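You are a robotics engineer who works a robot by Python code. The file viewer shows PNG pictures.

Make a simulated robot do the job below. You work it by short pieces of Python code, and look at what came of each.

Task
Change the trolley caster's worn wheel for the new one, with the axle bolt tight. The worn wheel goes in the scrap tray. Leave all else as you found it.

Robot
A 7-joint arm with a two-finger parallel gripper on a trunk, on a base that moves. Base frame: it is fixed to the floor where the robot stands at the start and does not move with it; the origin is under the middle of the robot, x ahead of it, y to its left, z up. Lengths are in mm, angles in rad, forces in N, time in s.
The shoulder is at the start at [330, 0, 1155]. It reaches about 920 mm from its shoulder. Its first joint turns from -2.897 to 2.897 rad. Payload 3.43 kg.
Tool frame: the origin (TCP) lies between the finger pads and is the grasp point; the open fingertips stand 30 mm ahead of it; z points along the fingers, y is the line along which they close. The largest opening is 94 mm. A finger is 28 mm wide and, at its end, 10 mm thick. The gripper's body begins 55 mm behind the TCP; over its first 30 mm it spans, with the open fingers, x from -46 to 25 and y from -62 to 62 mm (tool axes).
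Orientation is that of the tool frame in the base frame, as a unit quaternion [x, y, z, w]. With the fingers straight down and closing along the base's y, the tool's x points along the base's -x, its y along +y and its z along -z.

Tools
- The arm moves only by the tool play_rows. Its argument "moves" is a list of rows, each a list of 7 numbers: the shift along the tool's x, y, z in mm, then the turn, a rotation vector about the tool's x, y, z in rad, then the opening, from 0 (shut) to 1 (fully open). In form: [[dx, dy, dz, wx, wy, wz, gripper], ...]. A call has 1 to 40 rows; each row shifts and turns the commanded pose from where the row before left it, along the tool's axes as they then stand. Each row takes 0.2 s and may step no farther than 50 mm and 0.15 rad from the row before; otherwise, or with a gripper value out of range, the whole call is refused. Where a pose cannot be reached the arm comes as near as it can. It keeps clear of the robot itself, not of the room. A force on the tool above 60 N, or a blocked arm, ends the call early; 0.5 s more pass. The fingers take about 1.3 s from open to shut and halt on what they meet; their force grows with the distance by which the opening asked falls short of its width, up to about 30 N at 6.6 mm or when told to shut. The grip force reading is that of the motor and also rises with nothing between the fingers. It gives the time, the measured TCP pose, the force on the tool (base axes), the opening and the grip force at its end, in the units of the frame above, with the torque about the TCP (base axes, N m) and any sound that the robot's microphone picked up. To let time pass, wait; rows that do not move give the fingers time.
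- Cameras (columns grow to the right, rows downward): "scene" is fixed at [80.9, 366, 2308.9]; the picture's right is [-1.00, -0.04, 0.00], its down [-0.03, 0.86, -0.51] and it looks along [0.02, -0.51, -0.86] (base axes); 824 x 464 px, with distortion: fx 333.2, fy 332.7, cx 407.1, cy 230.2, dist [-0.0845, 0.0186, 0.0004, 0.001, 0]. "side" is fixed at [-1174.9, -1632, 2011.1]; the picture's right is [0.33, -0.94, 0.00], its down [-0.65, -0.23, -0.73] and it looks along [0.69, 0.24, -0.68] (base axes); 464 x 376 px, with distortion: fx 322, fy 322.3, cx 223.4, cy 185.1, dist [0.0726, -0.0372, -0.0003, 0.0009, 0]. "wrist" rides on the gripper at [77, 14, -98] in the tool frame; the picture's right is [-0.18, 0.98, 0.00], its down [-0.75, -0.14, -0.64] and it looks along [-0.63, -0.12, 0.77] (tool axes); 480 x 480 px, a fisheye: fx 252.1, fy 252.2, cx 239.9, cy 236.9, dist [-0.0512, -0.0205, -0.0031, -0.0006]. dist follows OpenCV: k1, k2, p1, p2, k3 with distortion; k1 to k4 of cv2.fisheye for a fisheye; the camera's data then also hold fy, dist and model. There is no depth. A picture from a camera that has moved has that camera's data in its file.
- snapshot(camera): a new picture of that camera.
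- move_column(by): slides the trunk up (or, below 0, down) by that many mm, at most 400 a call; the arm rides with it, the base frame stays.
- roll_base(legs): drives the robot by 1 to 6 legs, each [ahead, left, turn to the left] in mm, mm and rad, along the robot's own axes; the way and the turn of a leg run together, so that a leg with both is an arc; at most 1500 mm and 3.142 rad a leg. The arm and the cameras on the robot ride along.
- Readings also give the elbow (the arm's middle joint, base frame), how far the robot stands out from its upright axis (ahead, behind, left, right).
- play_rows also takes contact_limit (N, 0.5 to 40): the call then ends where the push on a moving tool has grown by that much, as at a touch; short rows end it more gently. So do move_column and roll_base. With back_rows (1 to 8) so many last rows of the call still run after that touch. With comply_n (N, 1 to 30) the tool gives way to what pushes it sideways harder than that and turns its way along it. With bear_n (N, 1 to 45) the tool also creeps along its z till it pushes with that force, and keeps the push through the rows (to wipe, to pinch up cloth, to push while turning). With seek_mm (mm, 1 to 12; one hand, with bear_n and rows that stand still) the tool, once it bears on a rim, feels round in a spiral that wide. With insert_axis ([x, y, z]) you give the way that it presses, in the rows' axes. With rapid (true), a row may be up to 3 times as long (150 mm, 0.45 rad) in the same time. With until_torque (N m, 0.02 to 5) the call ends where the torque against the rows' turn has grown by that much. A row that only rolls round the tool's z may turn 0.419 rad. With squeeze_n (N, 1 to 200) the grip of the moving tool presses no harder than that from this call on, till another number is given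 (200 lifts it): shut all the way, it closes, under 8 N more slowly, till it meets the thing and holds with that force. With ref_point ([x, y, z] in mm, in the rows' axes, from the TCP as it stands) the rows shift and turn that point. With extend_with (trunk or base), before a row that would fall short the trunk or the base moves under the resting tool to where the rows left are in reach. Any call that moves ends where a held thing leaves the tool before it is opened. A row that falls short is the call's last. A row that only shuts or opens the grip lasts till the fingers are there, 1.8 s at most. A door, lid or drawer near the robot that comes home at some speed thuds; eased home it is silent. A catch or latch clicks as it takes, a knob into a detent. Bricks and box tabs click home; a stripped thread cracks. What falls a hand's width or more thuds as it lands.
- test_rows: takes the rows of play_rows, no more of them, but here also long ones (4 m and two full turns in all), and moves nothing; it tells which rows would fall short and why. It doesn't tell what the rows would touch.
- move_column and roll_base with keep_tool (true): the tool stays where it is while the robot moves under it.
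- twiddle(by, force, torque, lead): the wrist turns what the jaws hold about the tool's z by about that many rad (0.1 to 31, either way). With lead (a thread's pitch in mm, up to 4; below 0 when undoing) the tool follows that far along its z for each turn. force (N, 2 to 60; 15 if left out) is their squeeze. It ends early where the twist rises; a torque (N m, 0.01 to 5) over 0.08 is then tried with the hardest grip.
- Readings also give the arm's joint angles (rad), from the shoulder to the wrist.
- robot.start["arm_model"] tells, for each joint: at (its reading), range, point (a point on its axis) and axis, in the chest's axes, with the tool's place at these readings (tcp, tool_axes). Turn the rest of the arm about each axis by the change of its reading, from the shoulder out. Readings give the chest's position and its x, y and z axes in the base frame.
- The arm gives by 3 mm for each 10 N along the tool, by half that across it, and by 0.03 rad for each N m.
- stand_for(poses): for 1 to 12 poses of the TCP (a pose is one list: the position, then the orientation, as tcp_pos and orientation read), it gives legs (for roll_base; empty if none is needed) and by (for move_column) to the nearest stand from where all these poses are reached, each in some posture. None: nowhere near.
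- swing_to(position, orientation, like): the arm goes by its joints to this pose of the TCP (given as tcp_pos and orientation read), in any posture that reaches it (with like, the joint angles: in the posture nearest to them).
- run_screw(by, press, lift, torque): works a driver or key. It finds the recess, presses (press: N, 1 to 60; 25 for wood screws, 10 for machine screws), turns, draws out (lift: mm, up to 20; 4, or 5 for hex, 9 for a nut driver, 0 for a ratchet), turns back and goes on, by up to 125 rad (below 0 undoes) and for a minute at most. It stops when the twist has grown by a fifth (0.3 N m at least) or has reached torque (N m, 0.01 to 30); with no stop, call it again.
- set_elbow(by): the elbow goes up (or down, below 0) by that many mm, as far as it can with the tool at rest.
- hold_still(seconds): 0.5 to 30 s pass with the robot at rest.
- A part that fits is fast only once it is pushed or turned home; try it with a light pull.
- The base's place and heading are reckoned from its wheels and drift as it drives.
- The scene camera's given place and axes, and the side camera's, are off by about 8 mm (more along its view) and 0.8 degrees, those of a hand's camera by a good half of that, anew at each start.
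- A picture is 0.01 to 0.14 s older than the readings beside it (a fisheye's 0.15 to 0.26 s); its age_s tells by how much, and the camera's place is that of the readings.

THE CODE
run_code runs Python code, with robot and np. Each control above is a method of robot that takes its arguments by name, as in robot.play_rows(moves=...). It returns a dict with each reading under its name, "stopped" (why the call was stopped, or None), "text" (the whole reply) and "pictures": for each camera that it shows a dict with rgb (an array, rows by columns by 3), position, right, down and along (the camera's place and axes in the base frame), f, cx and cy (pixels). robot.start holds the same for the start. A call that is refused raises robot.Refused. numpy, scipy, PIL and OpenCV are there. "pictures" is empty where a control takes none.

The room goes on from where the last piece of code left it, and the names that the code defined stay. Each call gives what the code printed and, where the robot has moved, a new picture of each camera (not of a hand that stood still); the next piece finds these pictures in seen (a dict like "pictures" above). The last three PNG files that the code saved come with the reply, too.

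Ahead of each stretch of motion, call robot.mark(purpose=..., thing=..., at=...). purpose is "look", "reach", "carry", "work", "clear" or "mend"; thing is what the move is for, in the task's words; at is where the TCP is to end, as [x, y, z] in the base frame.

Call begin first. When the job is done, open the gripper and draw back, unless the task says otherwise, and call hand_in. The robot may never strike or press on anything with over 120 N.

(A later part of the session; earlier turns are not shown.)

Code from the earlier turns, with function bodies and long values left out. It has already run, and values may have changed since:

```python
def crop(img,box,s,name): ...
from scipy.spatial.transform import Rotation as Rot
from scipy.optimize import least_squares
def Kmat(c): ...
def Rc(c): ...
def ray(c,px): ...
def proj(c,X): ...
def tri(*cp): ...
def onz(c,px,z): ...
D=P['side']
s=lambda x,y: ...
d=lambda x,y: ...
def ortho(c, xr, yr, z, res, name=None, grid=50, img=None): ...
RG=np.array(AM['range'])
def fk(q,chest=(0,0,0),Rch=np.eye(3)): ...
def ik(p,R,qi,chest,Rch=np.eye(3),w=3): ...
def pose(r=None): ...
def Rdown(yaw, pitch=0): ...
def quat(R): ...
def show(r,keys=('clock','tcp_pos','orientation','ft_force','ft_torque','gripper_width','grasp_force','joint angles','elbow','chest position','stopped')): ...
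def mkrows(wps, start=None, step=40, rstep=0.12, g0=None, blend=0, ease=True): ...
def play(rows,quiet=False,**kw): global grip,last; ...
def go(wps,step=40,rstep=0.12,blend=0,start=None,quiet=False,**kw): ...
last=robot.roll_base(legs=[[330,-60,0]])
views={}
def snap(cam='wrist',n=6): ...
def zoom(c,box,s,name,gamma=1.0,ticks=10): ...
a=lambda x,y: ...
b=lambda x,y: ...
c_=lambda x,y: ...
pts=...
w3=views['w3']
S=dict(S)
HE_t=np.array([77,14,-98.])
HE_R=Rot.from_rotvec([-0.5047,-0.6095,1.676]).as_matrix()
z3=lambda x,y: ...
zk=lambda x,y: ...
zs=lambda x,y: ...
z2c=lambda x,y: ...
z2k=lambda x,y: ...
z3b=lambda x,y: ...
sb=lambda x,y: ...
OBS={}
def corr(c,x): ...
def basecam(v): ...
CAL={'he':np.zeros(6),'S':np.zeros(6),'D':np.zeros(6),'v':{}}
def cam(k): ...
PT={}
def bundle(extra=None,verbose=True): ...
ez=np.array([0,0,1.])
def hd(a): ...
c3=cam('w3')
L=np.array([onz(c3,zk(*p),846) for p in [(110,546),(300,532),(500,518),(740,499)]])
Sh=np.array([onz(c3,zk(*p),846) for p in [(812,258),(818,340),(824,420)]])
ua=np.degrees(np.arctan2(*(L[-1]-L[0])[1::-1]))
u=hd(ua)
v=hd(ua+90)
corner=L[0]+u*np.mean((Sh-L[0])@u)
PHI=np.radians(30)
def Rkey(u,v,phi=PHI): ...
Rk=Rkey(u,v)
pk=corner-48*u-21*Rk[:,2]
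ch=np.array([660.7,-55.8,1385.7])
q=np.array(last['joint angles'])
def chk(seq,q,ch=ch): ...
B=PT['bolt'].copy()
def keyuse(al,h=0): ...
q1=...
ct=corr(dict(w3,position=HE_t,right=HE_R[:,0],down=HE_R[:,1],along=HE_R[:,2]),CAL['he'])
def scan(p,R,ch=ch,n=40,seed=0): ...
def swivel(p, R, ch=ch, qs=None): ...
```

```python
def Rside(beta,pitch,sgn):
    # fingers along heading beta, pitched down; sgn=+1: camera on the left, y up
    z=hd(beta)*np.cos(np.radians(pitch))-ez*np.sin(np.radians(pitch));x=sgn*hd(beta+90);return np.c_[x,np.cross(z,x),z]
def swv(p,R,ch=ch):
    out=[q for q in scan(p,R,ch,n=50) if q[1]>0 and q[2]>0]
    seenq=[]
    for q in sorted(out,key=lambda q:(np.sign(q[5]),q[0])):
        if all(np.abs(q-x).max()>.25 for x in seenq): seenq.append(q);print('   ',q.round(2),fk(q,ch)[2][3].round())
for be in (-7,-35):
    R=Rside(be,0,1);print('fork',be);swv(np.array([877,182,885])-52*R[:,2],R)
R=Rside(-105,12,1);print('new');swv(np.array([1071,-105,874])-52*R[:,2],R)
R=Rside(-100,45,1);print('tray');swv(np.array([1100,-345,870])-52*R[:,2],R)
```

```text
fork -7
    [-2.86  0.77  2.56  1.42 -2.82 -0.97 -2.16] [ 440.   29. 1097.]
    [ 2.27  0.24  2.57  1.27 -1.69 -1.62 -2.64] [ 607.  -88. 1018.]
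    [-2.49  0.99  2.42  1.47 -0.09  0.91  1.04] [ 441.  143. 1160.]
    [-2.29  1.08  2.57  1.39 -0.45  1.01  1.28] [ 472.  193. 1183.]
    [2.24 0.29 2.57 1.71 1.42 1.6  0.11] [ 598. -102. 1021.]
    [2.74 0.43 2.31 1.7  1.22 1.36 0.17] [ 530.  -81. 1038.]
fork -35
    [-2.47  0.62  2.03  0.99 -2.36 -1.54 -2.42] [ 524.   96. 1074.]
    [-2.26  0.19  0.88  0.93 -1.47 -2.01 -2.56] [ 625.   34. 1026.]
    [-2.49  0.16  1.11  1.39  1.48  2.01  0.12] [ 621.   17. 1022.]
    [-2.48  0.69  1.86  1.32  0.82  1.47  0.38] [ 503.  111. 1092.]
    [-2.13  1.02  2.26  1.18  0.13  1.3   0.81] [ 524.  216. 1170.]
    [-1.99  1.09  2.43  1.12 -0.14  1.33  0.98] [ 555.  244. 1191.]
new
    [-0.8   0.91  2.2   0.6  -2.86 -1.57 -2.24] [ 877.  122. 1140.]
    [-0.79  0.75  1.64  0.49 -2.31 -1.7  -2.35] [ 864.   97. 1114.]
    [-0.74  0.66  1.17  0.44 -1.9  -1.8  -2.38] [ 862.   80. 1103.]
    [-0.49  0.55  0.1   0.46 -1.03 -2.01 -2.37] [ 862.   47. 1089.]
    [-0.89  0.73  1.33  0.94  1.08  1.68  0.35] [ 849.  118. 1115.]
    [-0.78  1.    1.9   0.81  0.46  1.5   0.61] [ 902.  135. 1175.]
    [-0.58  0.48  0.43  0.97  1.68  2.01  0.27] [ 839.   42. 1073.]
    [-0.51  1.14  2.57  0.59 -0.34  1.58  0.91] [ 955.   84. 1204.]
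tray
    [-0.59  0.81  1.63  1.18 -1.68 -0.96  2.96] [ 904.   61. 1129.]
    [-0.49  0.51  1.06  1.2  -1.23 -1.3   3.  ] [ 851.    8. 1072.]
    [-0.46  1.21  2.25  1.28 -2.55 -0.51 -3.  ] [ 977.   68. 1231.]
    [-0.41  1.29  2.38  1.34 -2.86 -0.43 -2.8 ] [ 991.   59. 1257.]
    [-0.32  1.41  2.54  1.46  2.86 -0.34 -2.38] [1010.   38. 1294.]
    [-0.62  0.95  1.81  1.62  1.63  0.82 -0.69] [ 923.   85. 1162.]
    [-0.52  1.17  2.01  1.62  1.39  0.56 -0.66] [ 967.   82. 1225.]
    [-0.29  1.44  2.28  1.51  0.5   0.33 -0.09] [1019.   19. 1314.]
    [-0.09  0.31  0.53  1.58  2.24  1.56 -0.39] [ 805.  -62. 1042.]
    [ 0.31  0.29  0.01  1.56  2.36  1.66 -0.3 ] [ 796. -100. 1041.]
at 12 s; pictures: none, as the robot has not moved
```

```python
def jpath(qa,qb,n=10,ch=ch):
    pa=fk(qa,ch)[0];pb=fk(qb,ch)[0];dd=(pb-pa)/np.linalg.norm(pb-pa)
    for t in np.linspace(0,1,n+1):
        p,R,pp=fk(qa+t*(qb-qa),ch);e=p-pa;s_=np.clip(e@dd,0,np.linalg.norm(pb-pa))
        print(round(t,1),'tcp',p.round(),'z',R[:,2].round(2),'x',R[:,0].round(2),'wrist',pp[5].round(),'elb',pp[3].round(),'off',round(np.linalg.norm(e-s_*dd)))
qn=np.array(last['joint angles'])
qpre,e=ik(pk-80*Rk[:,2],Rk,np.array([-.1,1.3,1.9,1.6,2,1.6,-1.3]),ch);print(qpre,e);jpath(qn,qpre)
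qa,e=ik(pk+[30,20,150],Rk,np.array([-0.24,1.45,1.95,1.63,-1.24,-1.69,1.9]),ch)
qb,e=ik(*keyuse(30,80),np.array([-1.9,1.5,2.3,1.8,.5,.9,.6]),ch);print(qa,qb,e);jpath(qa,qb)
for px in [(376,100),(372,200),(398,100),(395,200)]: print(onz(c3,px,820),onz(c3,px,880))
```

```text
[-0.138  1.2    2.05   1.845  2.034  1.771 -1.664] 0.025177889036422044
0.0 tcp [1110. -146. 1039.] z [-0. -0. -1.] x [ 0.1   0.99 -0.  ] wrist [1111. -145. 1244.] elb [ 954.  144. 1271.] off 0
0.1 tcp [1177. -197. 1022.] z [ 0.39 -0.13 -0.91] x [ 0.05  0.99 -0.12] wrist [1096. -171. 1209.] elb [ 964.  127. 1268.] off 85
0.2 tcp [1216. -265. 1037.] z [ 0.64 -0.35 -0.68] x [ 0.19  0.93 -0.3 ] wrist [1085. -192. 1177.] elb [ 972.  109. 1264.] off 158
0.3 tcp [1211. -341. 1064.] z [ 0.65 -0.64 -0.42] x [ 0.47  0.76 -0.45] wrist [1078. -211. 1149.] elb [ 980.   90. 1260.] off 212
0.4 tcp [1158. -409. 1080.] z [ 0.41 -0.88 -0.23] x [ 0.73  0.47 -0.49] wrist [1074. -228. 1127.] elb [ 986.   72. 1257.] off 241
0.5 tcp [1074. -447. 1071.] z [ 0.02 -0.98 -0.19] x [ 0.87  0.11 -0.49] wrist [1071. -246. 1111.] elb [ 992.   53. 1253.] off 236
0.6 tcp [ 991. -444. 1034.] z [-0.37 -0.87 -0.33] x [ 0.85 -0.18 -0.49] wrist [1067. -266. 1101.] elb [ 996.   34. 1249.] off 210
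0.7 tcp [ 937. -405.  981.] z [-0.6  -0.57 -0.57] x [ 0.79 -0.31 -0.53] wrist [1060. -289. 1098.] elb [ 999.   15. 1246.] off 173
0.8 tcp [ 930. -347.  934.] z [-0.57 -0.16 -0.8 ] x [ 0.8  -0.3  -0.51] wrist [1047. -314. 1099.] elb [1001.   -4. 1242.] off 125
0.9 tcp [ 966. -294.  914.] z [-0.3   0.22 -0.93] x [ 0.91 -0.24 -0.35] wrist [1028. -339. 1104.] elb [1002.  -23. 1239.] off 67
1.0 tcp [1022. -262.  933.] z [ 0.11  0.49 -0.87] x [ 0.98 -0.21 -0.  ] wrist [1000. -363. 1111.] elb [1002.  -42. 1235.] off 0
[-0.241  1.448  1.952  1.626 -1.244 -1.695  1.899] [-2.012  1.672  2.282  2.008  0.367  0.828  0.478] 0.017030904669284273
0.0 tcp [1061. -203. 1014.] z [ 0.11  0.49 -0.87] x [ 0.98 -0.21  0.  ] wrist [1039. -303. 1192.] elb [1025.   -2. 1327.] off 0
0.1 tcp [1118. -159.  994.] z [ 0.25  0.33 -0.91] x [ 0.97 -0.04  0.25] wrist [1067. -226. 1181.] elb [1011.   62. 1334.] off 75
0.2 tcp [1165. -107.  987.] z [ 0.41  0.18 -0.89] x [0.89 0.13 0.43] wrist [1081. -145. 1170.] elb [ 985.  123. 1341.] off 142
0.3 tcp [1194.  -52.  990.] z [ 0.55  0.05 -0.83] x [0.79 0.28 0.54] wrist [1081.  -62. 1161.] elb [ 949.  178. 1348.] off 195
0.4 tcp [1202.    4. 1000.] z [ 0.66 -0.07 -0.75] x [0.7  0.4  0.59] wrist [1067.   18. 1153.] elb [ 903.  226. 1355.] off 230
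0.5 tcp [1187.   56. 1011.] z [ 0.73 -0.19 -0.66] x [0.65 0.49 0.58] wrist [1038.   95. 1146.] elb [ 849.  265. 1363.] off 244
0.6 tcp [1150.  100. 1021.] z [ 0.75 -0.31 -0.59] x [0.64 0.55 0.53] wrist [ 997.  164. 1141.] elb [ 789.  294. 1370.] off 236
0.7 tcp [1092.  135. 1027.] z [ 0.72 -0.43 -0.54] x [0.68 0.58 0.45] wrist [ 944.  224. 1137.] elb [ 725.  311. 1377.] off 205
0.8 tcp [1017.  160. 1030.] z [ 0.66 -0.55 -0.51] x [0.74 0.58 0.34] wrist [ 881.  272. 1135.] elb [ 658.  317. 1384.] off 154
0.9 tcp [ 927.  173. 1031.] z [ 0.56 -0.66 -0.5 ] x [0.81 0.55 0.19] wrist [ 812.  307. 1134.] elb [ 592.  310. 1392.] off 84
1.0 tcp [ 827.  174. 1032.] z [ 0.43 -0.75 -0.5 ] x [0.87 0.5  0.  ] wrist [ 738.  328. 1135.] elb [ 528.  292. 1399.] off 0
[1303.52  -139.617  820.   ] [1270.986 -125.694  880.   ]
[1288.225 -307.824  820.   ] [1258.587 -262.058  880.   ]
[1345.085 -139.559  820.   ] [1304.682 -125.647  880.   ]
[1337.305 -317.658  820.   ] [1298.375 -270.03   880.   ]
at 12 s; pictures: none, as the robot has not moved
```

```python
robot.mark(purpose='reach',thing='hex key',at=[float(x) for x in pk.round()])
rows=mkrows([(pk-70*Rk[:,2],Rk,0.23)],rstep=0.13)
t=robot.test_rows(moves=rows)['text'];print(t)
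if t.startswith('every'):
    r=play(rows);views['w4']=snap()
```

```text
every row is in reach
clock: 16.4
tcp_pos: [1024.3, -257.4, 925.5]
orientation: [0.96, -0.103, 0.031, -0.259]
ft_force: [-0.3, 0.8, 1.2]
ft_torque: [-0.02, 0.01, 0.04]
gripper_width: 21.8
grasp_force: 0.1
joint angles: [-0.049, 1.279, 2.005, 1.443, -1.168, -1.625, 1.813]
elbow: [1015.8, -69.8, 1266.7]
joints allow a turn about the tool's z of: [1.222, -5.061]
trunk travel left (down, up): [-579.0, 31.0]
robot x, y, heading: [328.7, -59.6, 0.005]
stands out: [787.0, 450.0, 317.0, 358.0]
chest position: [660.8, -56.0, 1385.7]
chest axes: [[1.0, 0.0081, -0.0002], [-0.0081, 1.0, 0.0], [0.0002, 0.0, 1.0]]
at 16 s; pictures: scene, wrist, side
```

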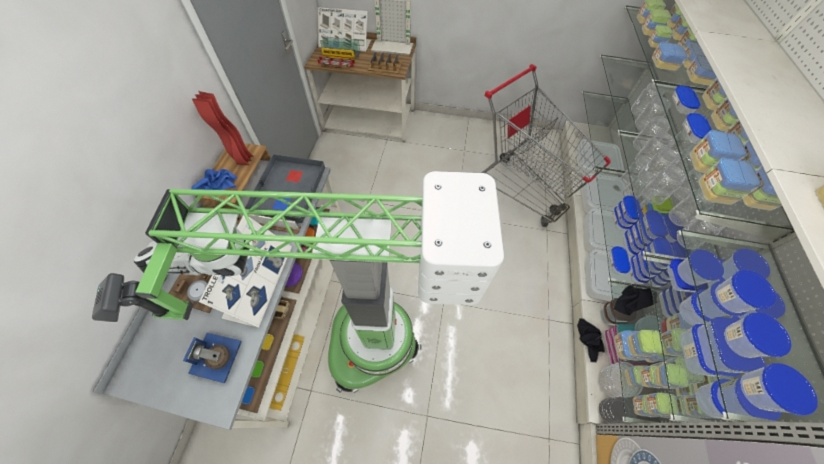

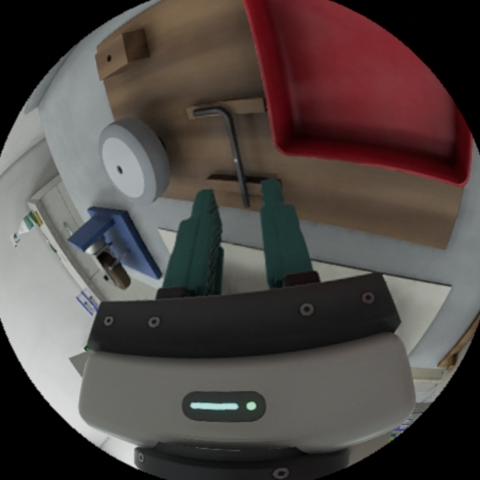

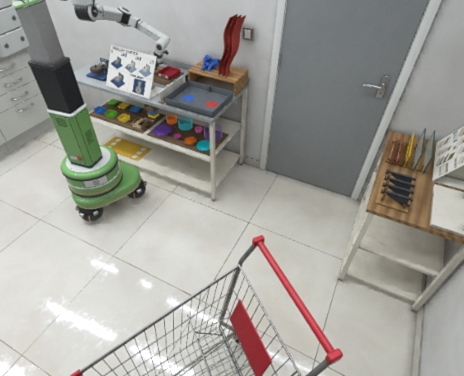

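```python
w4=views['w4']=snap(n=10)
zoom(w4,(175,85,295,225),8,'a.png',gamma=.65)
zoom(w4,(85,20,195,215),5.5,'b.png',gamma=.7)
zoom(w4,(60,195,180,305),9,'c.png',gamma=.7)
```

```text
at 16 s; pictures: a.png, b.png, c.png
```

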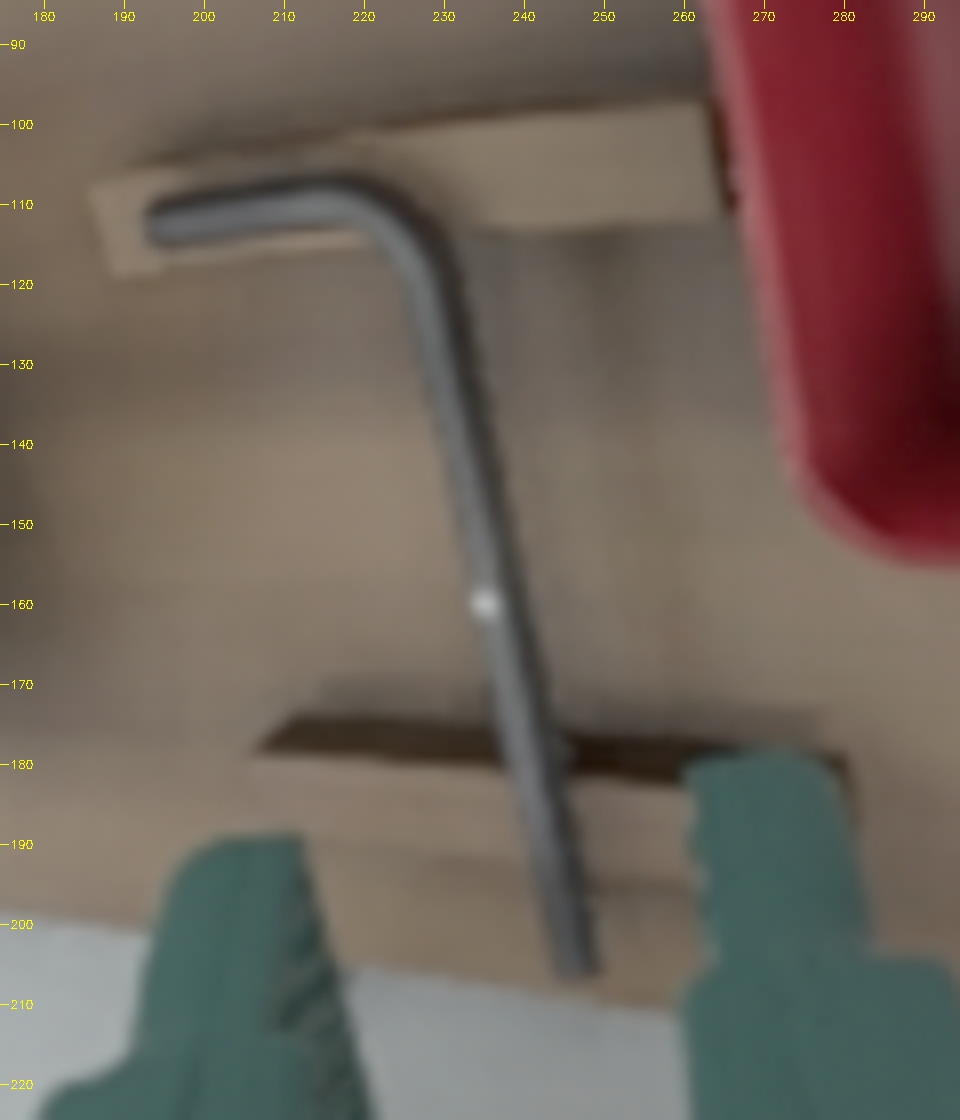

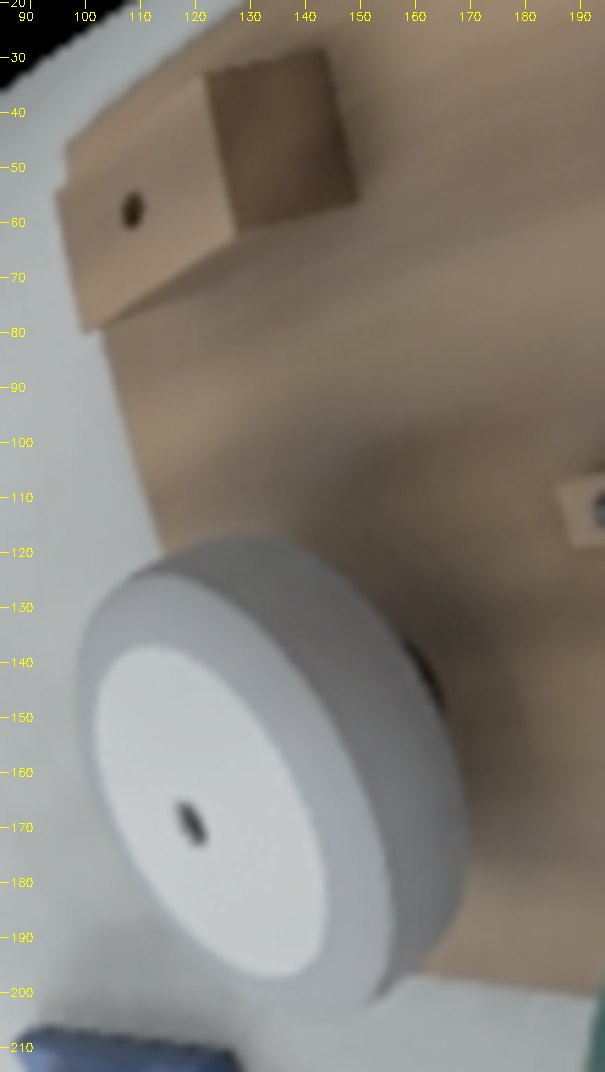

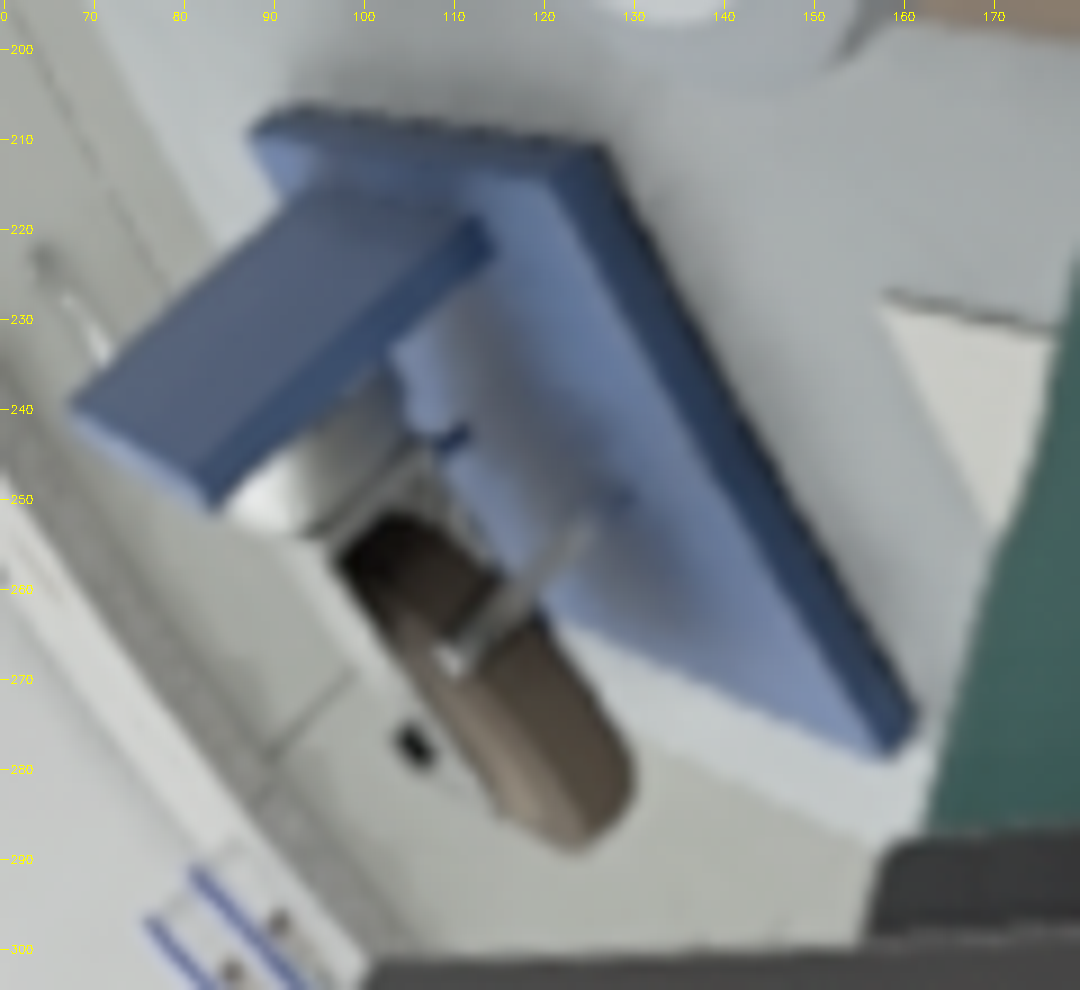

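```python
def zf(x0,y0,s): return lambda x,y:(x0+x/s-.5,y0+y/s-.5)
A4=zf(175,85,8);B4=zf(85,20,5.5);C4=zf(60,195,9)
def add(k,**kw): OBS.setdefault(k,{}).update(kw)
add('keytip',w4=A4(578,972),w3=zk(108,545));OBS['keytip'].pop('w2')
add('keyshort',w4=A4(150,226),w3=zk(812,256));OBS['keyshort'].pop('S')
add('restend',w4=A4(702,103))
add('r2b',w3=zk(853,147),w4=A4(90,184));add('r2a',w3=zk(755,151),w4=A4(112,277))
OBS['restend']={'w3':zk(895,684),'w4':A4(702,103)}
add('r1b',w3=zk(228,195),w4=A4(250,752))
add('bore',w4=B4(191,823));add('hole',w4=B4(133,210))
add('blkFR',w3=z3(838,412),w4=B4(204,76));add('blkNR',w3=z3(696,410),w4=B4(236,236));add('blkNL',w3=z3(695,202),w4=B4(85,333));add('blkFL',w3=z3(843,213),w4=B4(55,195))
add('boardFL',w4=B4(66,150))
add('bolt',w4=C4(409,753));add('pinR',w4=C4(452,662));add('plateFR',w4=C4(888,760));add('plateBL',w4=C4(247,133));add('upL',w4=C4(68,408));add('upR',w4=C4(190,478))
add('foot',w4=C4(878,298))
add('boardNR',w3=z3(243,1036),w4=(447,249))
def ctool(): return corr(dict(w3,position=HE_t,right=HE_R[:,0],down=HE_R[:,1],along=HE_R[:,2]),CAL['he'])
FT=[((14,-46.95),z2c(568,150)),((-14,-46.95),z2c(675,418)),((14,46.95),a(945,510)),((-14,46.95),a(945,735)),((14,-10.9),A4(300,835)),((14,10.9),A4(683,765))]
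def fing(): 
    c=ctool();return np.concatenate([(proj(c,[x,y,30])-np.array(p))/1.5 for (x,y),p in FT])
bundle(fing);print(fing()*1.5)
```

```text
he [-0.363 -2.202 -1.817] [ 0.119  0.397 -0.705] cost 28.663870074076957
bolt [874.4 183.9 911.2] {'w2': 0.1, 'w1': 0.2, 'S': 0.0, 'D': 0.4, 'w4': 0.0}
pinR [901.9 137.5 897.6] {'w2': 0.2, 'w1': 0.5, 'S': 0.1, 'w4': 0.1}
pinL [909.7 221.7 903.9] {'w2': 0.1, 'w1': 0.2, 'S': 0.4}
legR [855.2 169.4 906.1] {'w2': 0.1, 'w1': 0.5, 'S': 0.7}
legL [860.6 203.8 905.6] {'w2': 0.1, 'w1': 0.3, 'S': 0.1}
plateFR [820.6 101.2 835.1] {'w2': 0.2, 'w1': 0.3, 'S': 0.4, 'w4': 0.3}
plateFL [842.1 277.6 836.1] {'w2': 0.1, 'w1': 0.1, 'S': 0.2, 'D': 0.5}
plateBL [1008.4  255.1  835.9] {'w2': 0.1, 'w1': 0.1, 'S': 0.4, 'w4': 0.0}
upR [979.2 120.2 925.9] {'w2': 0.2, 'w1': 0.7, 'S': 0.3, 'w4': 0.1}
upL [991.1 217.3 926.6] {'w2': 0.3, 'w1': 0.4, 'S': 0.5, 'w4': 0.2}
boardNL [1010.8  -13.4  823.2] {'w3': 0.1, 'w2': 0.1, 'S': 0.3}
boardFL [1254.4  -62.7  828.9] {'w3': 0.5, 'S': 0.4, 'w4': 0.9}
bore [1070.3 -101.   885.1] {'w3': 0.1, 'S': 0.1, 'w4': 0.1}
hole [1192.  -125.1  858.7] {'w3': 0.1, 'S': 0.1, 'w4': 0.1}
trayFL [1186.2 -289.3  859.1] {'w3': 0.1, 'S': 0.5}
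trayFR [1161.6 -413.6  861.6] {'w3': 0.1, 'S': 0.3, 'D': 0.3}
keytip [ 991.5 -201.3  843.1] {'w3': 0.2, 'w4': 0.1}
keyshort [1087.7 -187.7  845. ] {'w3': 0.1, 'w4': 0.1}
restend [1081.  -250.3  840.3] {'w3': 0.3, 'w4': 0.1}
cardBL [757.3  34.7 825. ] {'w2': 0.1, 'S': 0.1, 'D': 0.4}
cardTL [ 907.4   12.  1081.7] {'S': 0.1, 'D': 0.3}
cardTR [ 843.8 -399.1 1078.2] {'S': 0.0, 'D': 0.1}
cardBR [ 695.9 -381.1  824.4] {'S': 0.0, 'D': 0.2}
foot [946.8   6.9 821.7] {'w3': 0.1, 'S': 0.8, 'w4': 0.3}
benchFL [779.9 447.  808.3] {'w1': 0.4, 'S': 0.9, 'D': 0.7}
r2b [1095.2 -177.6  840.2] {'w3': 0.1, 'w4': 0.0}
r2a [1084.1 -175.   840.3] {'w3': 0.1, 'w4': 0.1}
r1b [1022.7 -162.7  838.9] {'w3': 0.0, 'w4': 0.0}
blkFR [1205.8 -157.5  858. ] {'w3': 0.2, 'w4': 0.3}
blkNR [1166.8 -150.4  858.3] {'w3': 0.1, 'w4': 0.1}
blkNL [1178.8  -92.6  858. ] {'w3': 0.1, 'w4': 0.1}
blkFL [1217.1 -100.3  858.8] {'w3': 0.2, 'w4': 0.3}
boardNR [ 932.4 -389.4  818.3] {'w3': 0.1, 'w4': 0.1}
[-0.003 -0.897  0.614  0.713 -0.671 -0.655 -0.395  1.199  5.285 -1.986 -5.097  1.051]
at 16 s; pictures: none, as the robot has not moved
```

```python
zoom(w4,(150,165,330,305),6,'a.png',gamma=.5)
zoom(w3,(300,160,420,300),7,'b.png',gamma=.5)
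c=ctool()
for p in [A4(683,765),A4(715,950),A4(682,1005),A4(695,1115),(268,285),A4(300,835),A4(378,1115)]:
    o,dd=ray(c,p);print(np.round(p,1),'x=14',(o+dd*(14-o[0])/dd[0]).round(1),'x=-14',(o+dd*(-14-o[0])/dd[0]).round(1))
```

```text
[259.9 180.1] x=14 [14.  13.9 30.4] x=-14 [-14.   13.7  85. ]
[263.9 203.2] x=14 [14.  14.2  5.4] x=-14 [-14.   14.2  49.4]
[259.8 210.1] x=14 [14.  11.8 -0. ] x=-14 [-14.   10.9  41.6]
[261.4 223.9] x=14 [ 14.   11.9 -10.8] x=-14 [-14.   11.   26.3]
[268 285] x=14 [ 14.   12.1 -44.7] x=-14 [-14.   11.3 -22.1]
[212.  188.9] x=14 [ 14.  -13.9  28.6] x=-14 [-14.  -25.8  82.4]
[221.8 223.9] x=14 [14.  -5.9 -6.8] x=-14 [-14.  -14.4  31.9]
at 16 s; pictures: a.png, b.png
```

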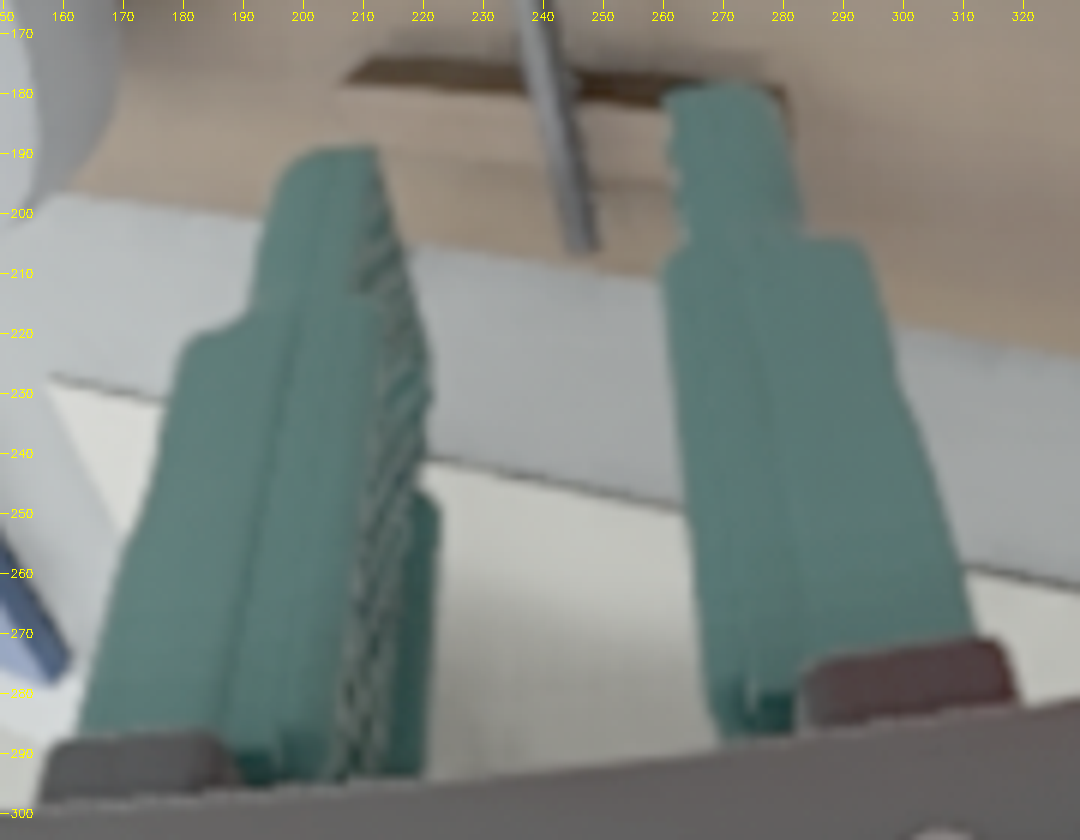

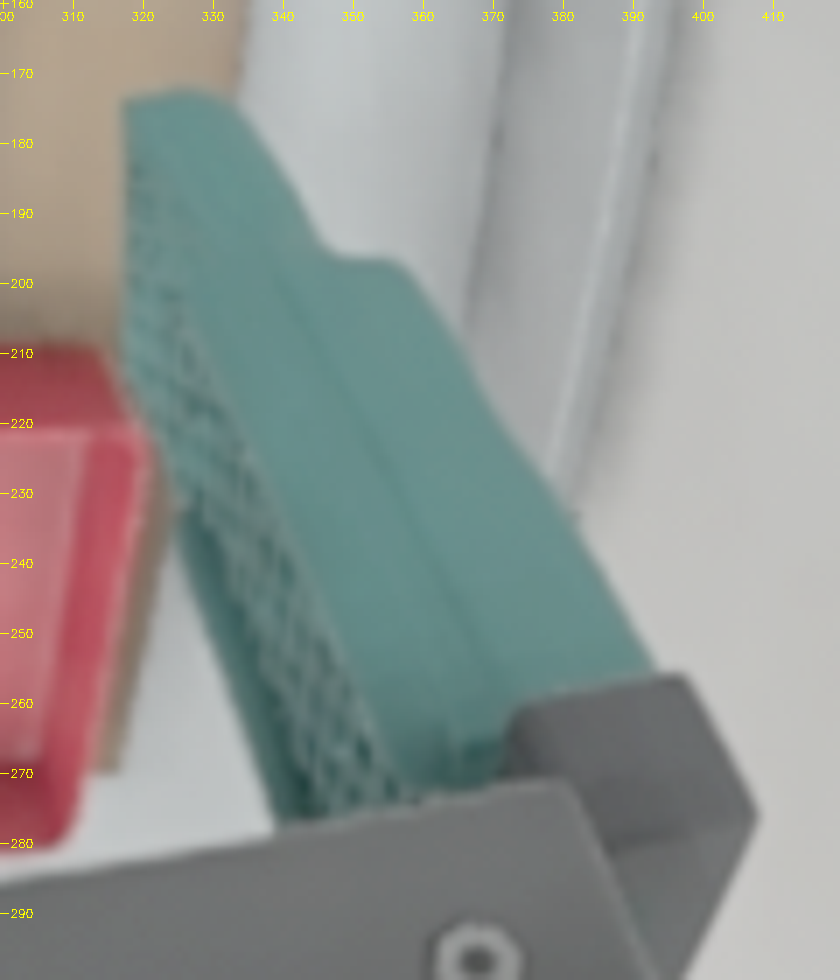

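```python
def fing():
    c=ctool();P_=[]
    for (x,y),p in FT:
        o,dd=ray(c,p);P_.append(o+dd*(30-o[2])/dd[2])
    P_=np.array(P_);fing.P=P_
    Y=np.array([y for (x,y),p in FT]);X=np.array([x for (x,y),p in FT])
    dl=np.mean((P_[:,1]-Y)*np.sign(Y));fing.dl=dl
    return np.r_[(P_[:,1]-Y-dl*np.sign(Y))/.5,(P_[[0,2],0]+P_[[1,3],0])/2/1.0]
for k in ('benchFL',): OBS.pop(k,None)
bundle(fing);print(fing(),fing.dl,fing.P)
```

```text
he [-0.455 -0.584 -7.858] [ 0.036  0.515 -0.745] cost 23.86611608443332
bolt [873.  185.  915.4] {'w2': 0.1, 'w1': 0.2, 'S': 0.0, 'D': 0.2, 'w4': 0.0}
pinR [900.8 138.4 901.6] {'w2': 0.2, 'w1': 0.5, 'S': 0.1, 'w4': 0.2}
pinL [908.1 223.  908.8] {'w2': 0.1, 'w1': 0.2, 'S': 0.4}
legR [853.6 170.4 910.7] {'w2': 0.1, 'w1': 0.5, 'S': 0.6}
legL [858.9 205.  910.4] {'w2': 0.1, 'w1': 0.2, 'S': 0.1}
plateFR [819.2 101.6 838.6] {'w2': 0.1, 'w1': 0.1, 'S': 0.4, 'w4': 0.1}
plateFL [840.2 279.  841.1] {'w2': 0.1, 'w1': 0.2, 'S': 0.1, 'D': 0.8}
plateBL [1008.   256.8  839.4] {'w2': 0.2, 'w1': 0.0, 'S': 0.4, 'w4': 0.0}
upR [978.8 121.  930.1] {'w2': 0.2, 'w1': 0.7, 'S': 0.2, 'w4': 0.1}
upL [990.5 218.8 930.8] {'w2': 0.3, 'w1': 0.5, 'S': 0.4, 'w4': 0.2}
boardNL [1011.1  -12.7  826.9] {'w3': 0.4, 'w2': 0.4, 'S': 0.3}
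boardFL [1257.5  -61.3  830.6] {'w3': 0.4, 'S': 0.4, 'w4': 0.7}
bore [1071.  -100.4  887.8] {'w3': 0.1, 'S': 0.3, 'w4': 0.1}
hole [1194.5 -124.7  860.8] {'w3': 0.2, 'S': 0.2, 'w4': 0.2}
trayFL [1188.4 -289.   864.4] {'w3': 0.1, 'S': 0.4}
trayFR [1163.9 -413.1  868. ] {'w3': 0.1, 'S': 0.4, 'D': 0.3}
keytip [ 991.1 -202.4  845.2] {'w3': 0.1, 'w4': 0.1}
keyshort [1088.8 -188.5  847.1] {'w3': 0.2, 'w4': 0.1}
restend [1082.1 -252.1  842.3] {'w3': 0.3, 'w4': 0.2}
cardBL [755.8  35.2 829.7] {'w2': 0.0, 'S': 0.0, 'D': 0.1}
cardTL [ 907.2   13.3 1086.6] {'S': 0.0, 'D': 0.1}
cardTR [ 845.2 -399.1 1084.3] {'S': 0.0, 'D': 0.0}
cardBR [ 696.1 -382.   831.1] {'S': 0.1, 'D': 0.3}
foot [946.    8.  824.1] {'w3': 0.1, 'S': 0.7, 'w4': 0.1}
r2b [1096.4 -178.2  842.2] {'w3': 0.1, 'w4': 0.1}
r2a [1085.1 -175.6  842.3] {'w3': 0.1, 'w4': 0.1}
r1b [1022.8 -163.2  841. ] {'w3': 0.1, 'w4': 0.1}
blkFR [1208.6 -157.6  860.1] {'w3': 0.2, 'w4': 0.2}
blkNR [1169.1 -150.4  860.5] {'w3': 0.2, 'w4': 0.2}
blkNL [1181.   -91.7  860.2] {'w3': 0.2, 'w4': 0.2}
blkFL [1219.9  -99.4  860.9] {'w3': 0.1, 'w4': 0.1}
boardNR [ 931.7 -393.6  820.4] {'w3': 0.1, 'w4': 0.0}
[ 1.077  1.134 -0.622 -0.796 -2.182  1.447 -1.296 -0.968] 2.860921360775448 [[ 12.682 -49.272  30.   ]
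 [-15.274 -49.244  30.   ]
 [ 12.97   49.5    30.   ]
 [-14.905  49.413  30.   ]
 [ 12.62  -14.852  30.   ]
 [ 13.645  14.484  30.   ]]
at 16 s; pictures: none, as the robot has not moved
```

```python
LEV=[['boardNL','boardFL','boardNR'],['plateFR','plateFL','plateBL'],['blkFR','blkNR','blkNL','blkFL','hole'],['restend','r2a','r2b','r1b'],['keytip','keyshort'],['legR','legL'],['upR','upL']]
def extra():
    fing();P_=fing.P
    r=[(P_[[0,1,4],1]+P_[[2,3,5],1])/2/.4,(P_[[0,2],0]+P_[[1,3],0])/2/1.0]
    for g in LEV:
        z=np.array([PT[k][2] for k in g]);r.append((z-z.mean())/.7)
    return np.concatenate(r)
bundle(extra);print(fing.P)
def keyline():
    zz=(PT['keytip'][2]+PT['keyshort'][2])/2
    c4=cam('w4');c3=cam('w3')
    L4=np.array([onz(c4,A4(*p),zz) for p in [(575,960),(540,800),(495,600),(455,400),(435,310)]]);S4=np.array([onz(c4,A4(*p),zz) for p in [(160,224),(240,211),(310,202)]])
    L3=np.array([onz(c3,zk(*p),zz) for p in [(110,546),(300,532),(500,518),(740,499)]]);S3=np.array([onz(c3,zk(*p),zz) for p in [(812,258),(818,340),(824,420)]])
    for L,Sh in((L3,S3),(L4,S4)):
        ua=np.degrees(np.arctan2(*(L[-1]-L[0])[1::-1]));u=hd(ua);v=hd(ua+90);m=L.mean(0);corner=m+u*np.mean((Sh-m)@u)
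        print(ua,corner,(PT['keytip']-corner)@u,(PT['keyshort']-corner)@v,(Sh-corner)@u)
    return ua,corner
ua,corner=keyline()
for k in ('r1b','r2a','r2b'): print(k,(PT[k]-corner)@hd(ua))
```

```text
he [-0.297 -2.049 -4.021] [-0.079  0.396 -0.559] cost 24.770723073812654
bolt [874.4 184.1 912.9] {'w2': 0.1, 'w1': 0.2, 'S': 0.0, 'D': 0.2, 'w4': 0.2}
pinR [902.  137.5 899.3] {'w2': 0.2, 'w1': 0.5, 'S': 0.1, 'w4': 0.0}
pinL [909.7 221.8 906. ] {'w2': 0.1, 'w1': 0.1, 'S': 0.4}
legR [855.1 169.5 907.6] {'w2': 0.1, 'w1': 0.5, 'S': 0.6}
legL [860.4 204.  907.6] {'w2': 0.1, 'w1': 0.2, 'S': 0.1}
plateFR [820.4 101.5 837.2] {'w2': 0.2, 'w1': 0.3, 'S': 0.3, 'w4': 0.2}
plateFL [842.5 278.  837.2] {'w2': 0.2, 'w1': 0.2, 'S': 0.1, 'D': 0.7}
plateBL [1009.3  255.   837.2] {'w2': 0.2, 'w1': 0.1, 'S': 0.3, 'w4': 0.2}
upR [979.8 119.8 927.5] {'w2': 0.2, 'w1': 0.7, 'S': 0.2, 'w4': 0.1}
upL [992.  217.3 927.8] {'w2': 0.3, 'w1': 0.5, 'S': 0.4, 'w4': 0.2}
boardNL [1010.9  -13.8  825.6] {'w3': 0.1, 'w2': 0.1, 'S': 0.3}
boardFL [1256.4  -62.   826.5] {'w3': 0.6, 'S': 0.3, 'w4': 1.2}
bore [1070.4 -101.2  885.8] {'w3': 0.1, 'S': 0.2, 'w4': 0.0}
hole [1192.9 -125.5  858.3] {'w3': 0.1, 'S': 0.2, 'w4': 0.1}
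trayFL [1186.9 -289.5  861.3] {'w3': 0.1, 'S': 0.5}
trayFR [1162.6 -414.1  864.4] {'w3': 0.1, 'S': 0.4, 'D': 0.2}
keytip [ 991.5 -202.4  844.8] {'w3': 0.2, 'w4': 0.2}
keyshort [1087.8 -188.5  845.4] {'w3': 0.2, 'w4': 0.1}
restend [1080.9 -251.5  841. ] {'w3': 0.2, 'w4': 0.1}
cardBL [757.1  34.7 826.3] {'w2': 0.0, 'S': 0.0, 'D': 0.1}
cardTL [ 908.1   12.1 1083.5] {'S': 0.0, 'D': 0.1}
cardTR [ 845.1 -399.8 1080.4] {'S': 0.0, 'D': 0.1}
cardBR [ 696.2 -382.   827.2] {'S': 0.1, 'D': 0.2}
foot [946.5   6.4 823.2] {'w3': 0.1, 'S': 0.7, 'w4': 0.3}
r2b [1095.3 -178.4  840.8] {'w3': 0.0, 'w4': 0.0}
r2a [1084.1 -175.9  840.8] {'w3': 0.2, 'w4': 0.1}
r1b [1022.7 -163.6  840.4] {'w3': 0.2, 'w4': 0.2}
blkFR [1206.7 -158.2  857.9] {'w3': 0.3, 'w4': 0.4}
blkNR [1167.5 -151.   858.2] {'w3': 0.1, 'w4': 0.1}
blkNL [1179.5  -92.8  857.9] {'w3': 0.1, 'w4': 0.2}
blkFL [1218.1 -100.4  858.1] {'w3': 0.2, 'w4': 0.3}
boardNR [ 935.8 -388.8  825.2] {'w3': 1.0, 'w4': 0.4}
[[ 13.263 -47.817  30.   ]
 [-13.95  -47.921  30.   ]
 [ 13.171  48.188  30.   ]
 [-13.965  48.014  30.   ]
 [ 13.073 -14.364  30.   ]
 [ 13.96   14.154  30.   ]]
-11.435815100549327 [1081.064 -220.547  845.126] -91.43021622021504 32.7021978885091 [ 0.092 -0.005 -0.087]
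-11.288491753080606 [1081.478 -220.522  845.126] -91.83051125925007 32.59568207766327 [-0.065  0.054  0.011]
r1b -68.796013443419
r2a -6.173331215795635
r2b 5.268696252155965
at 16 s; pictures: none, as the robot has not moved
```

```python
KEY=dict(corner=np.array([1081.3,-220.5,845.0]),ua=-11.35)
u=hd(KEY['ua']);v=hd(KEY['ua']+90);Rk=Rkey(u,v);pk=KEY['corner']-49*u-22*Rk[:,2]
robot.mark(purpose='reach',thing='hex key',at=[float(x) for x in pk.round()])
r=go([(pk-25*Rk[:,2],Rk,0.165),(pk,Rk,0.165)],step=18)
print(pk,pose()[0]-pk,Rot.from_matrix(pose()[1]@Rk.T).as_rotvec())
views['w5']=snap()
zoom(views['w5'],(130,60,330,260),5,'a.png',gamma=.65)
```

```text
clock: 17.7
tcp_pos: [1031.3, -221.8, 863.8]
orientation: [0.961, -0.094, 0.024, -0.258]
ft_force: [-1.3, 1.7, 5.5]
ft_torque: [0.04, -0.05, -0.01]
gripper_width: 15.5
grasp_force: 0.1
joint angles: [-0.101, 1.189, 2.068, 1.344, -1.091, -1.529, 1.868]
elbow: [999.5, -53.0, 1231.0]
joints allow a turn about the tool's z of: [1.222, -5.411]
trunk travel left (down, up): [-579.0, 31.0]
robot x, y, heading: [328.7, -59.6, 0.005]
stands out: [789.0, 450.0, 317.0, 323.0]
chest position: [660.7, -56.0, 1385.9]
chest axes: [[1.0, 0.0081, -0.0001], [-0.0081, 1.0, 0.0], [0.0001, 0.0, 1.0]]
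[1031.093 -221.642  864.053] [ 0.207 -0.158 -0.253] [0.001 0.002 0.004]
at 18 s; pictures: scene, wrist, side, a.png
```

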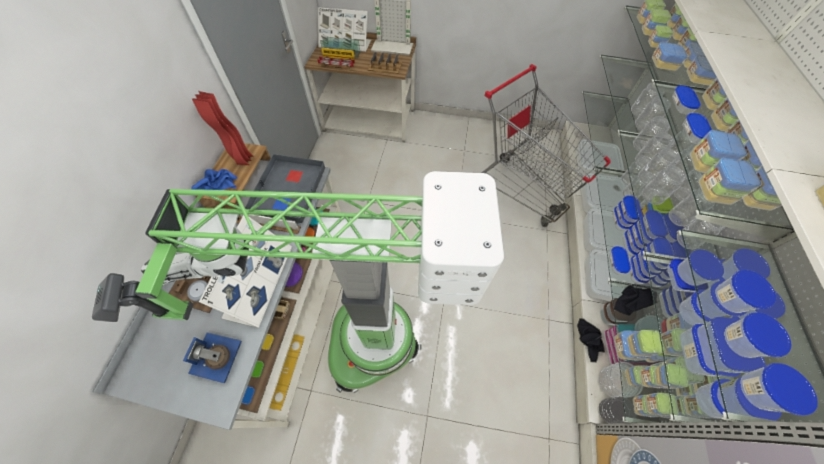

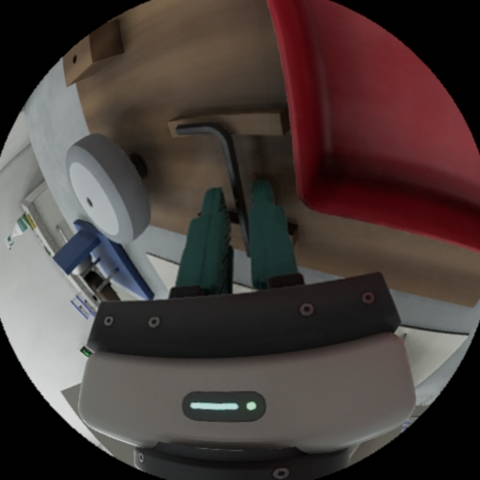

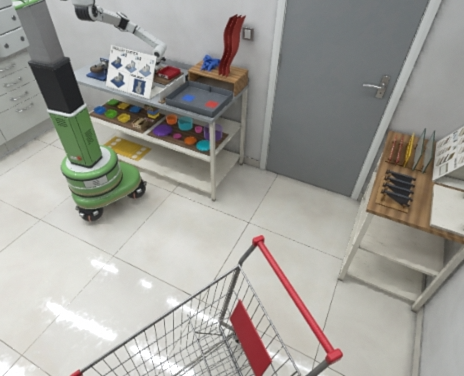

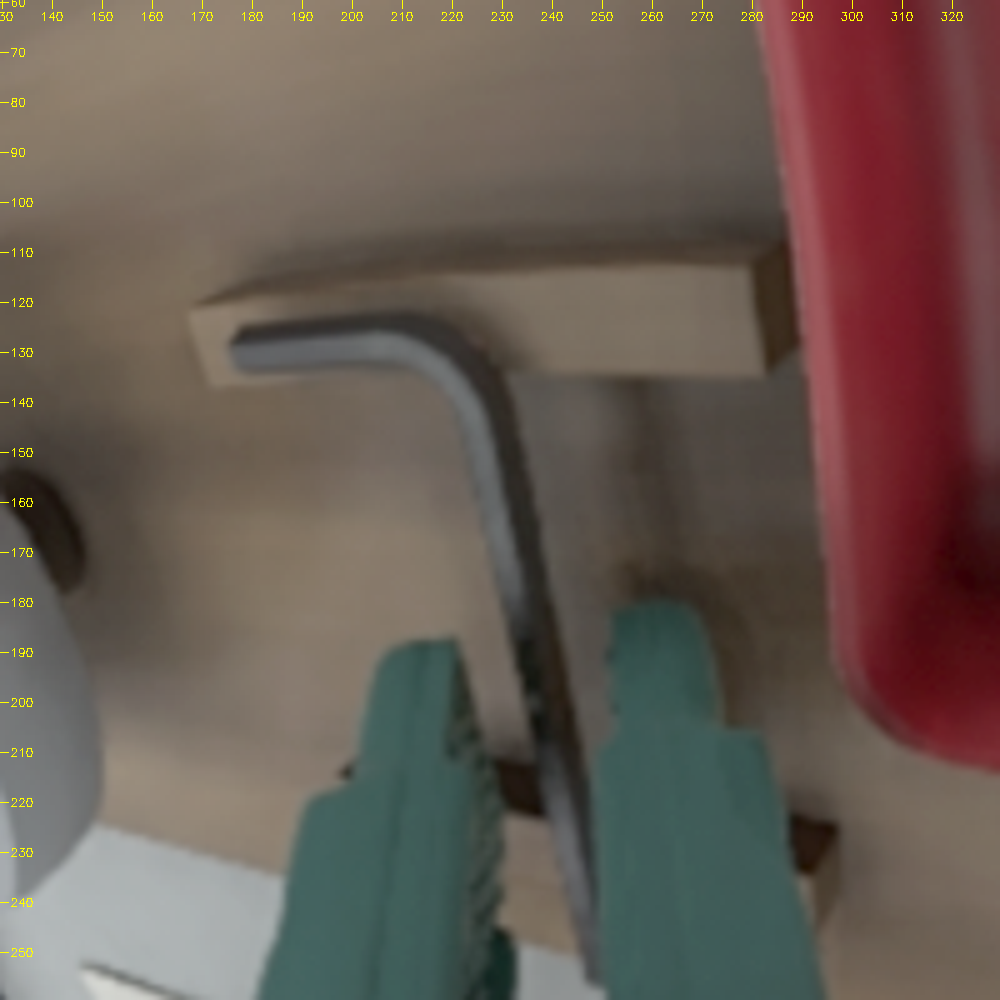

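```python
robot.mark(purpose='reach',thing='hex key (grip)',at=[float(x) for x in pk.round()])
r=play([[0,0,0,0,0,0,0.0],[0,0,0,0,0,0,0.0],[0,0,0,0,0,0,0.0]])
views['w6']=snap()
zoom(views['w6'],(130,60,330,260),5,'a.png',gamma=.65)
```

```text
clock: 19.1
tcp_pos: [1031.2, -222.8, 863.3]
orientation: [0.961, -0.094, 0.024, -0.258]
ft_force: [-0.7, 0.5, 0.0]
mean force: [0.03, 0.0, 1.83]
ft_torque: [-0.01, 0.02, 0.0]
gripper_width: 5.1
grasp_force: 29.9
joint angles: [-0.101, 1.187, 2.07, 1.346, -1.089, -1.529, 1.866]
elbow: [999.5, -53.0, 1231.0]
joints allow a turn about the tool's z of: [1.222, -5.411]
trunk travel left (down, up): [-579.0, 31.0]
robot x, y, heading: [328.7, -59.6, 0.005]
stands out: [788.0, 450.0, 317.0, 323.0]
chest position: [660.8, -56.0, 1385.7]
chest axes: [[1.0, 0.0082, -0.0002], [-0.0082, 1.0, 0.0], [0.0002, 0.0, 1.0]]
at 19 s; pictures: scene, wrist, side, a.png
```

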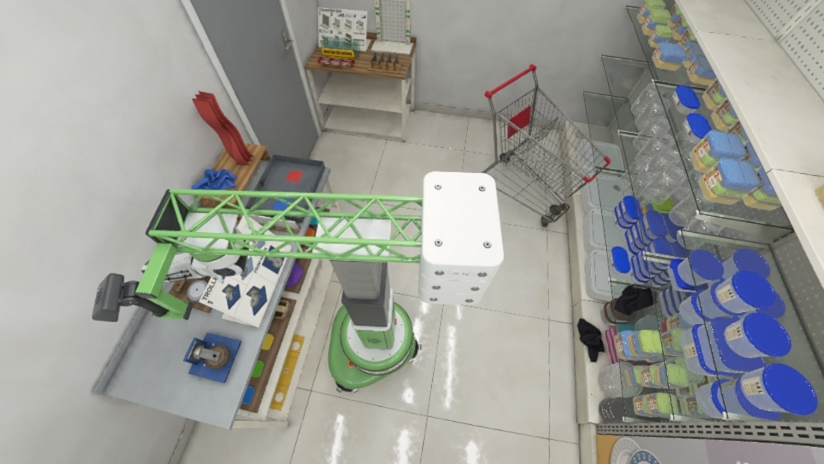

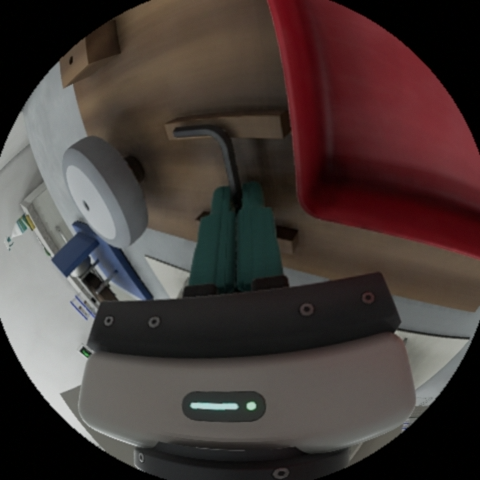

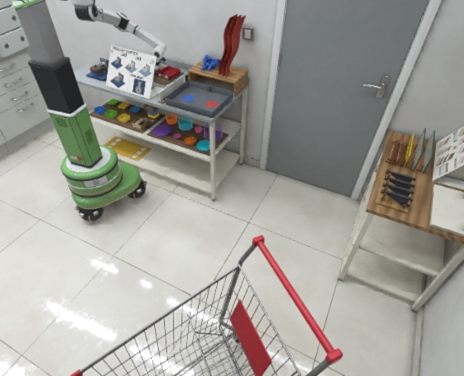

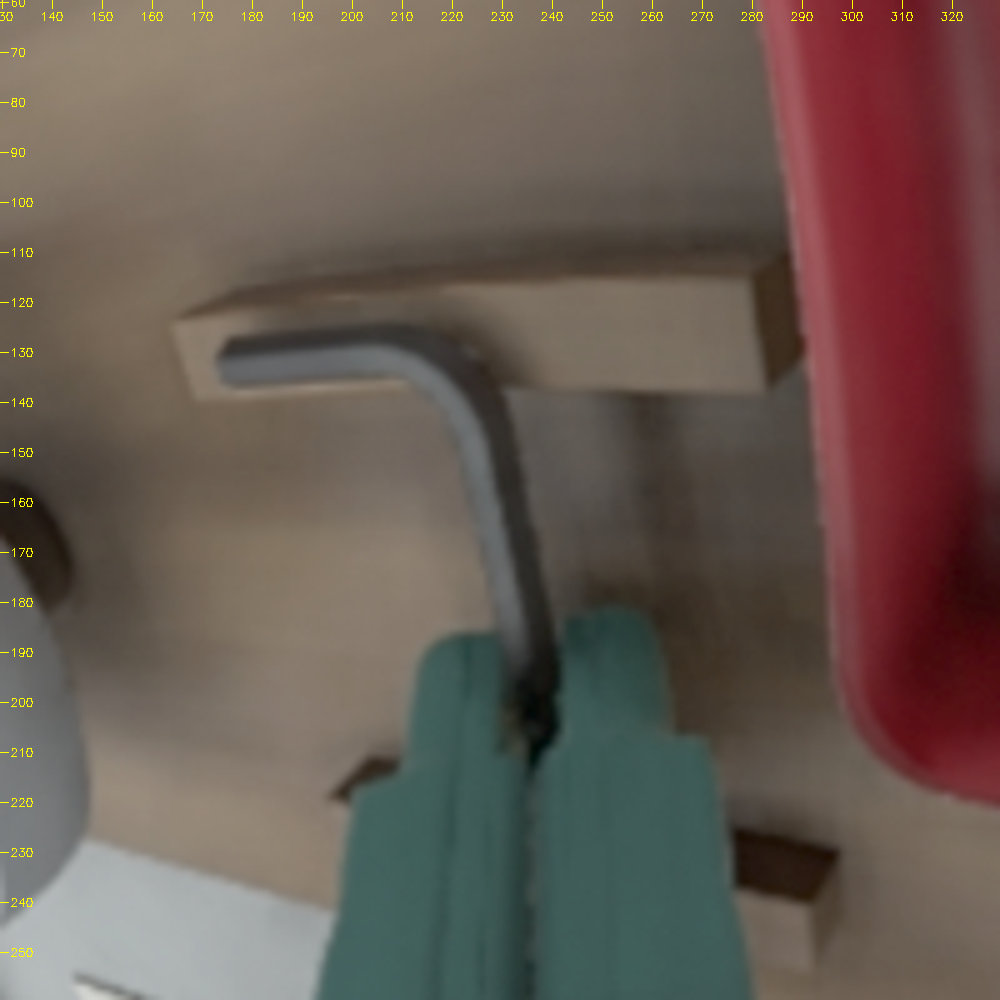

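```python
w6=views['w6'];KEYPOSE=pose()
zoom(w6,(50,10,170,260),4.4,'a.png',gamma=.7)
zoom(w6,(45,210,165,315),9,'b.png',gamma=.6)
zoom(w6,(160,105,300,215),8,'c.png',gamma=.55)
```

```text
at 19 s; pictures: a.png, b.png, c.png
```

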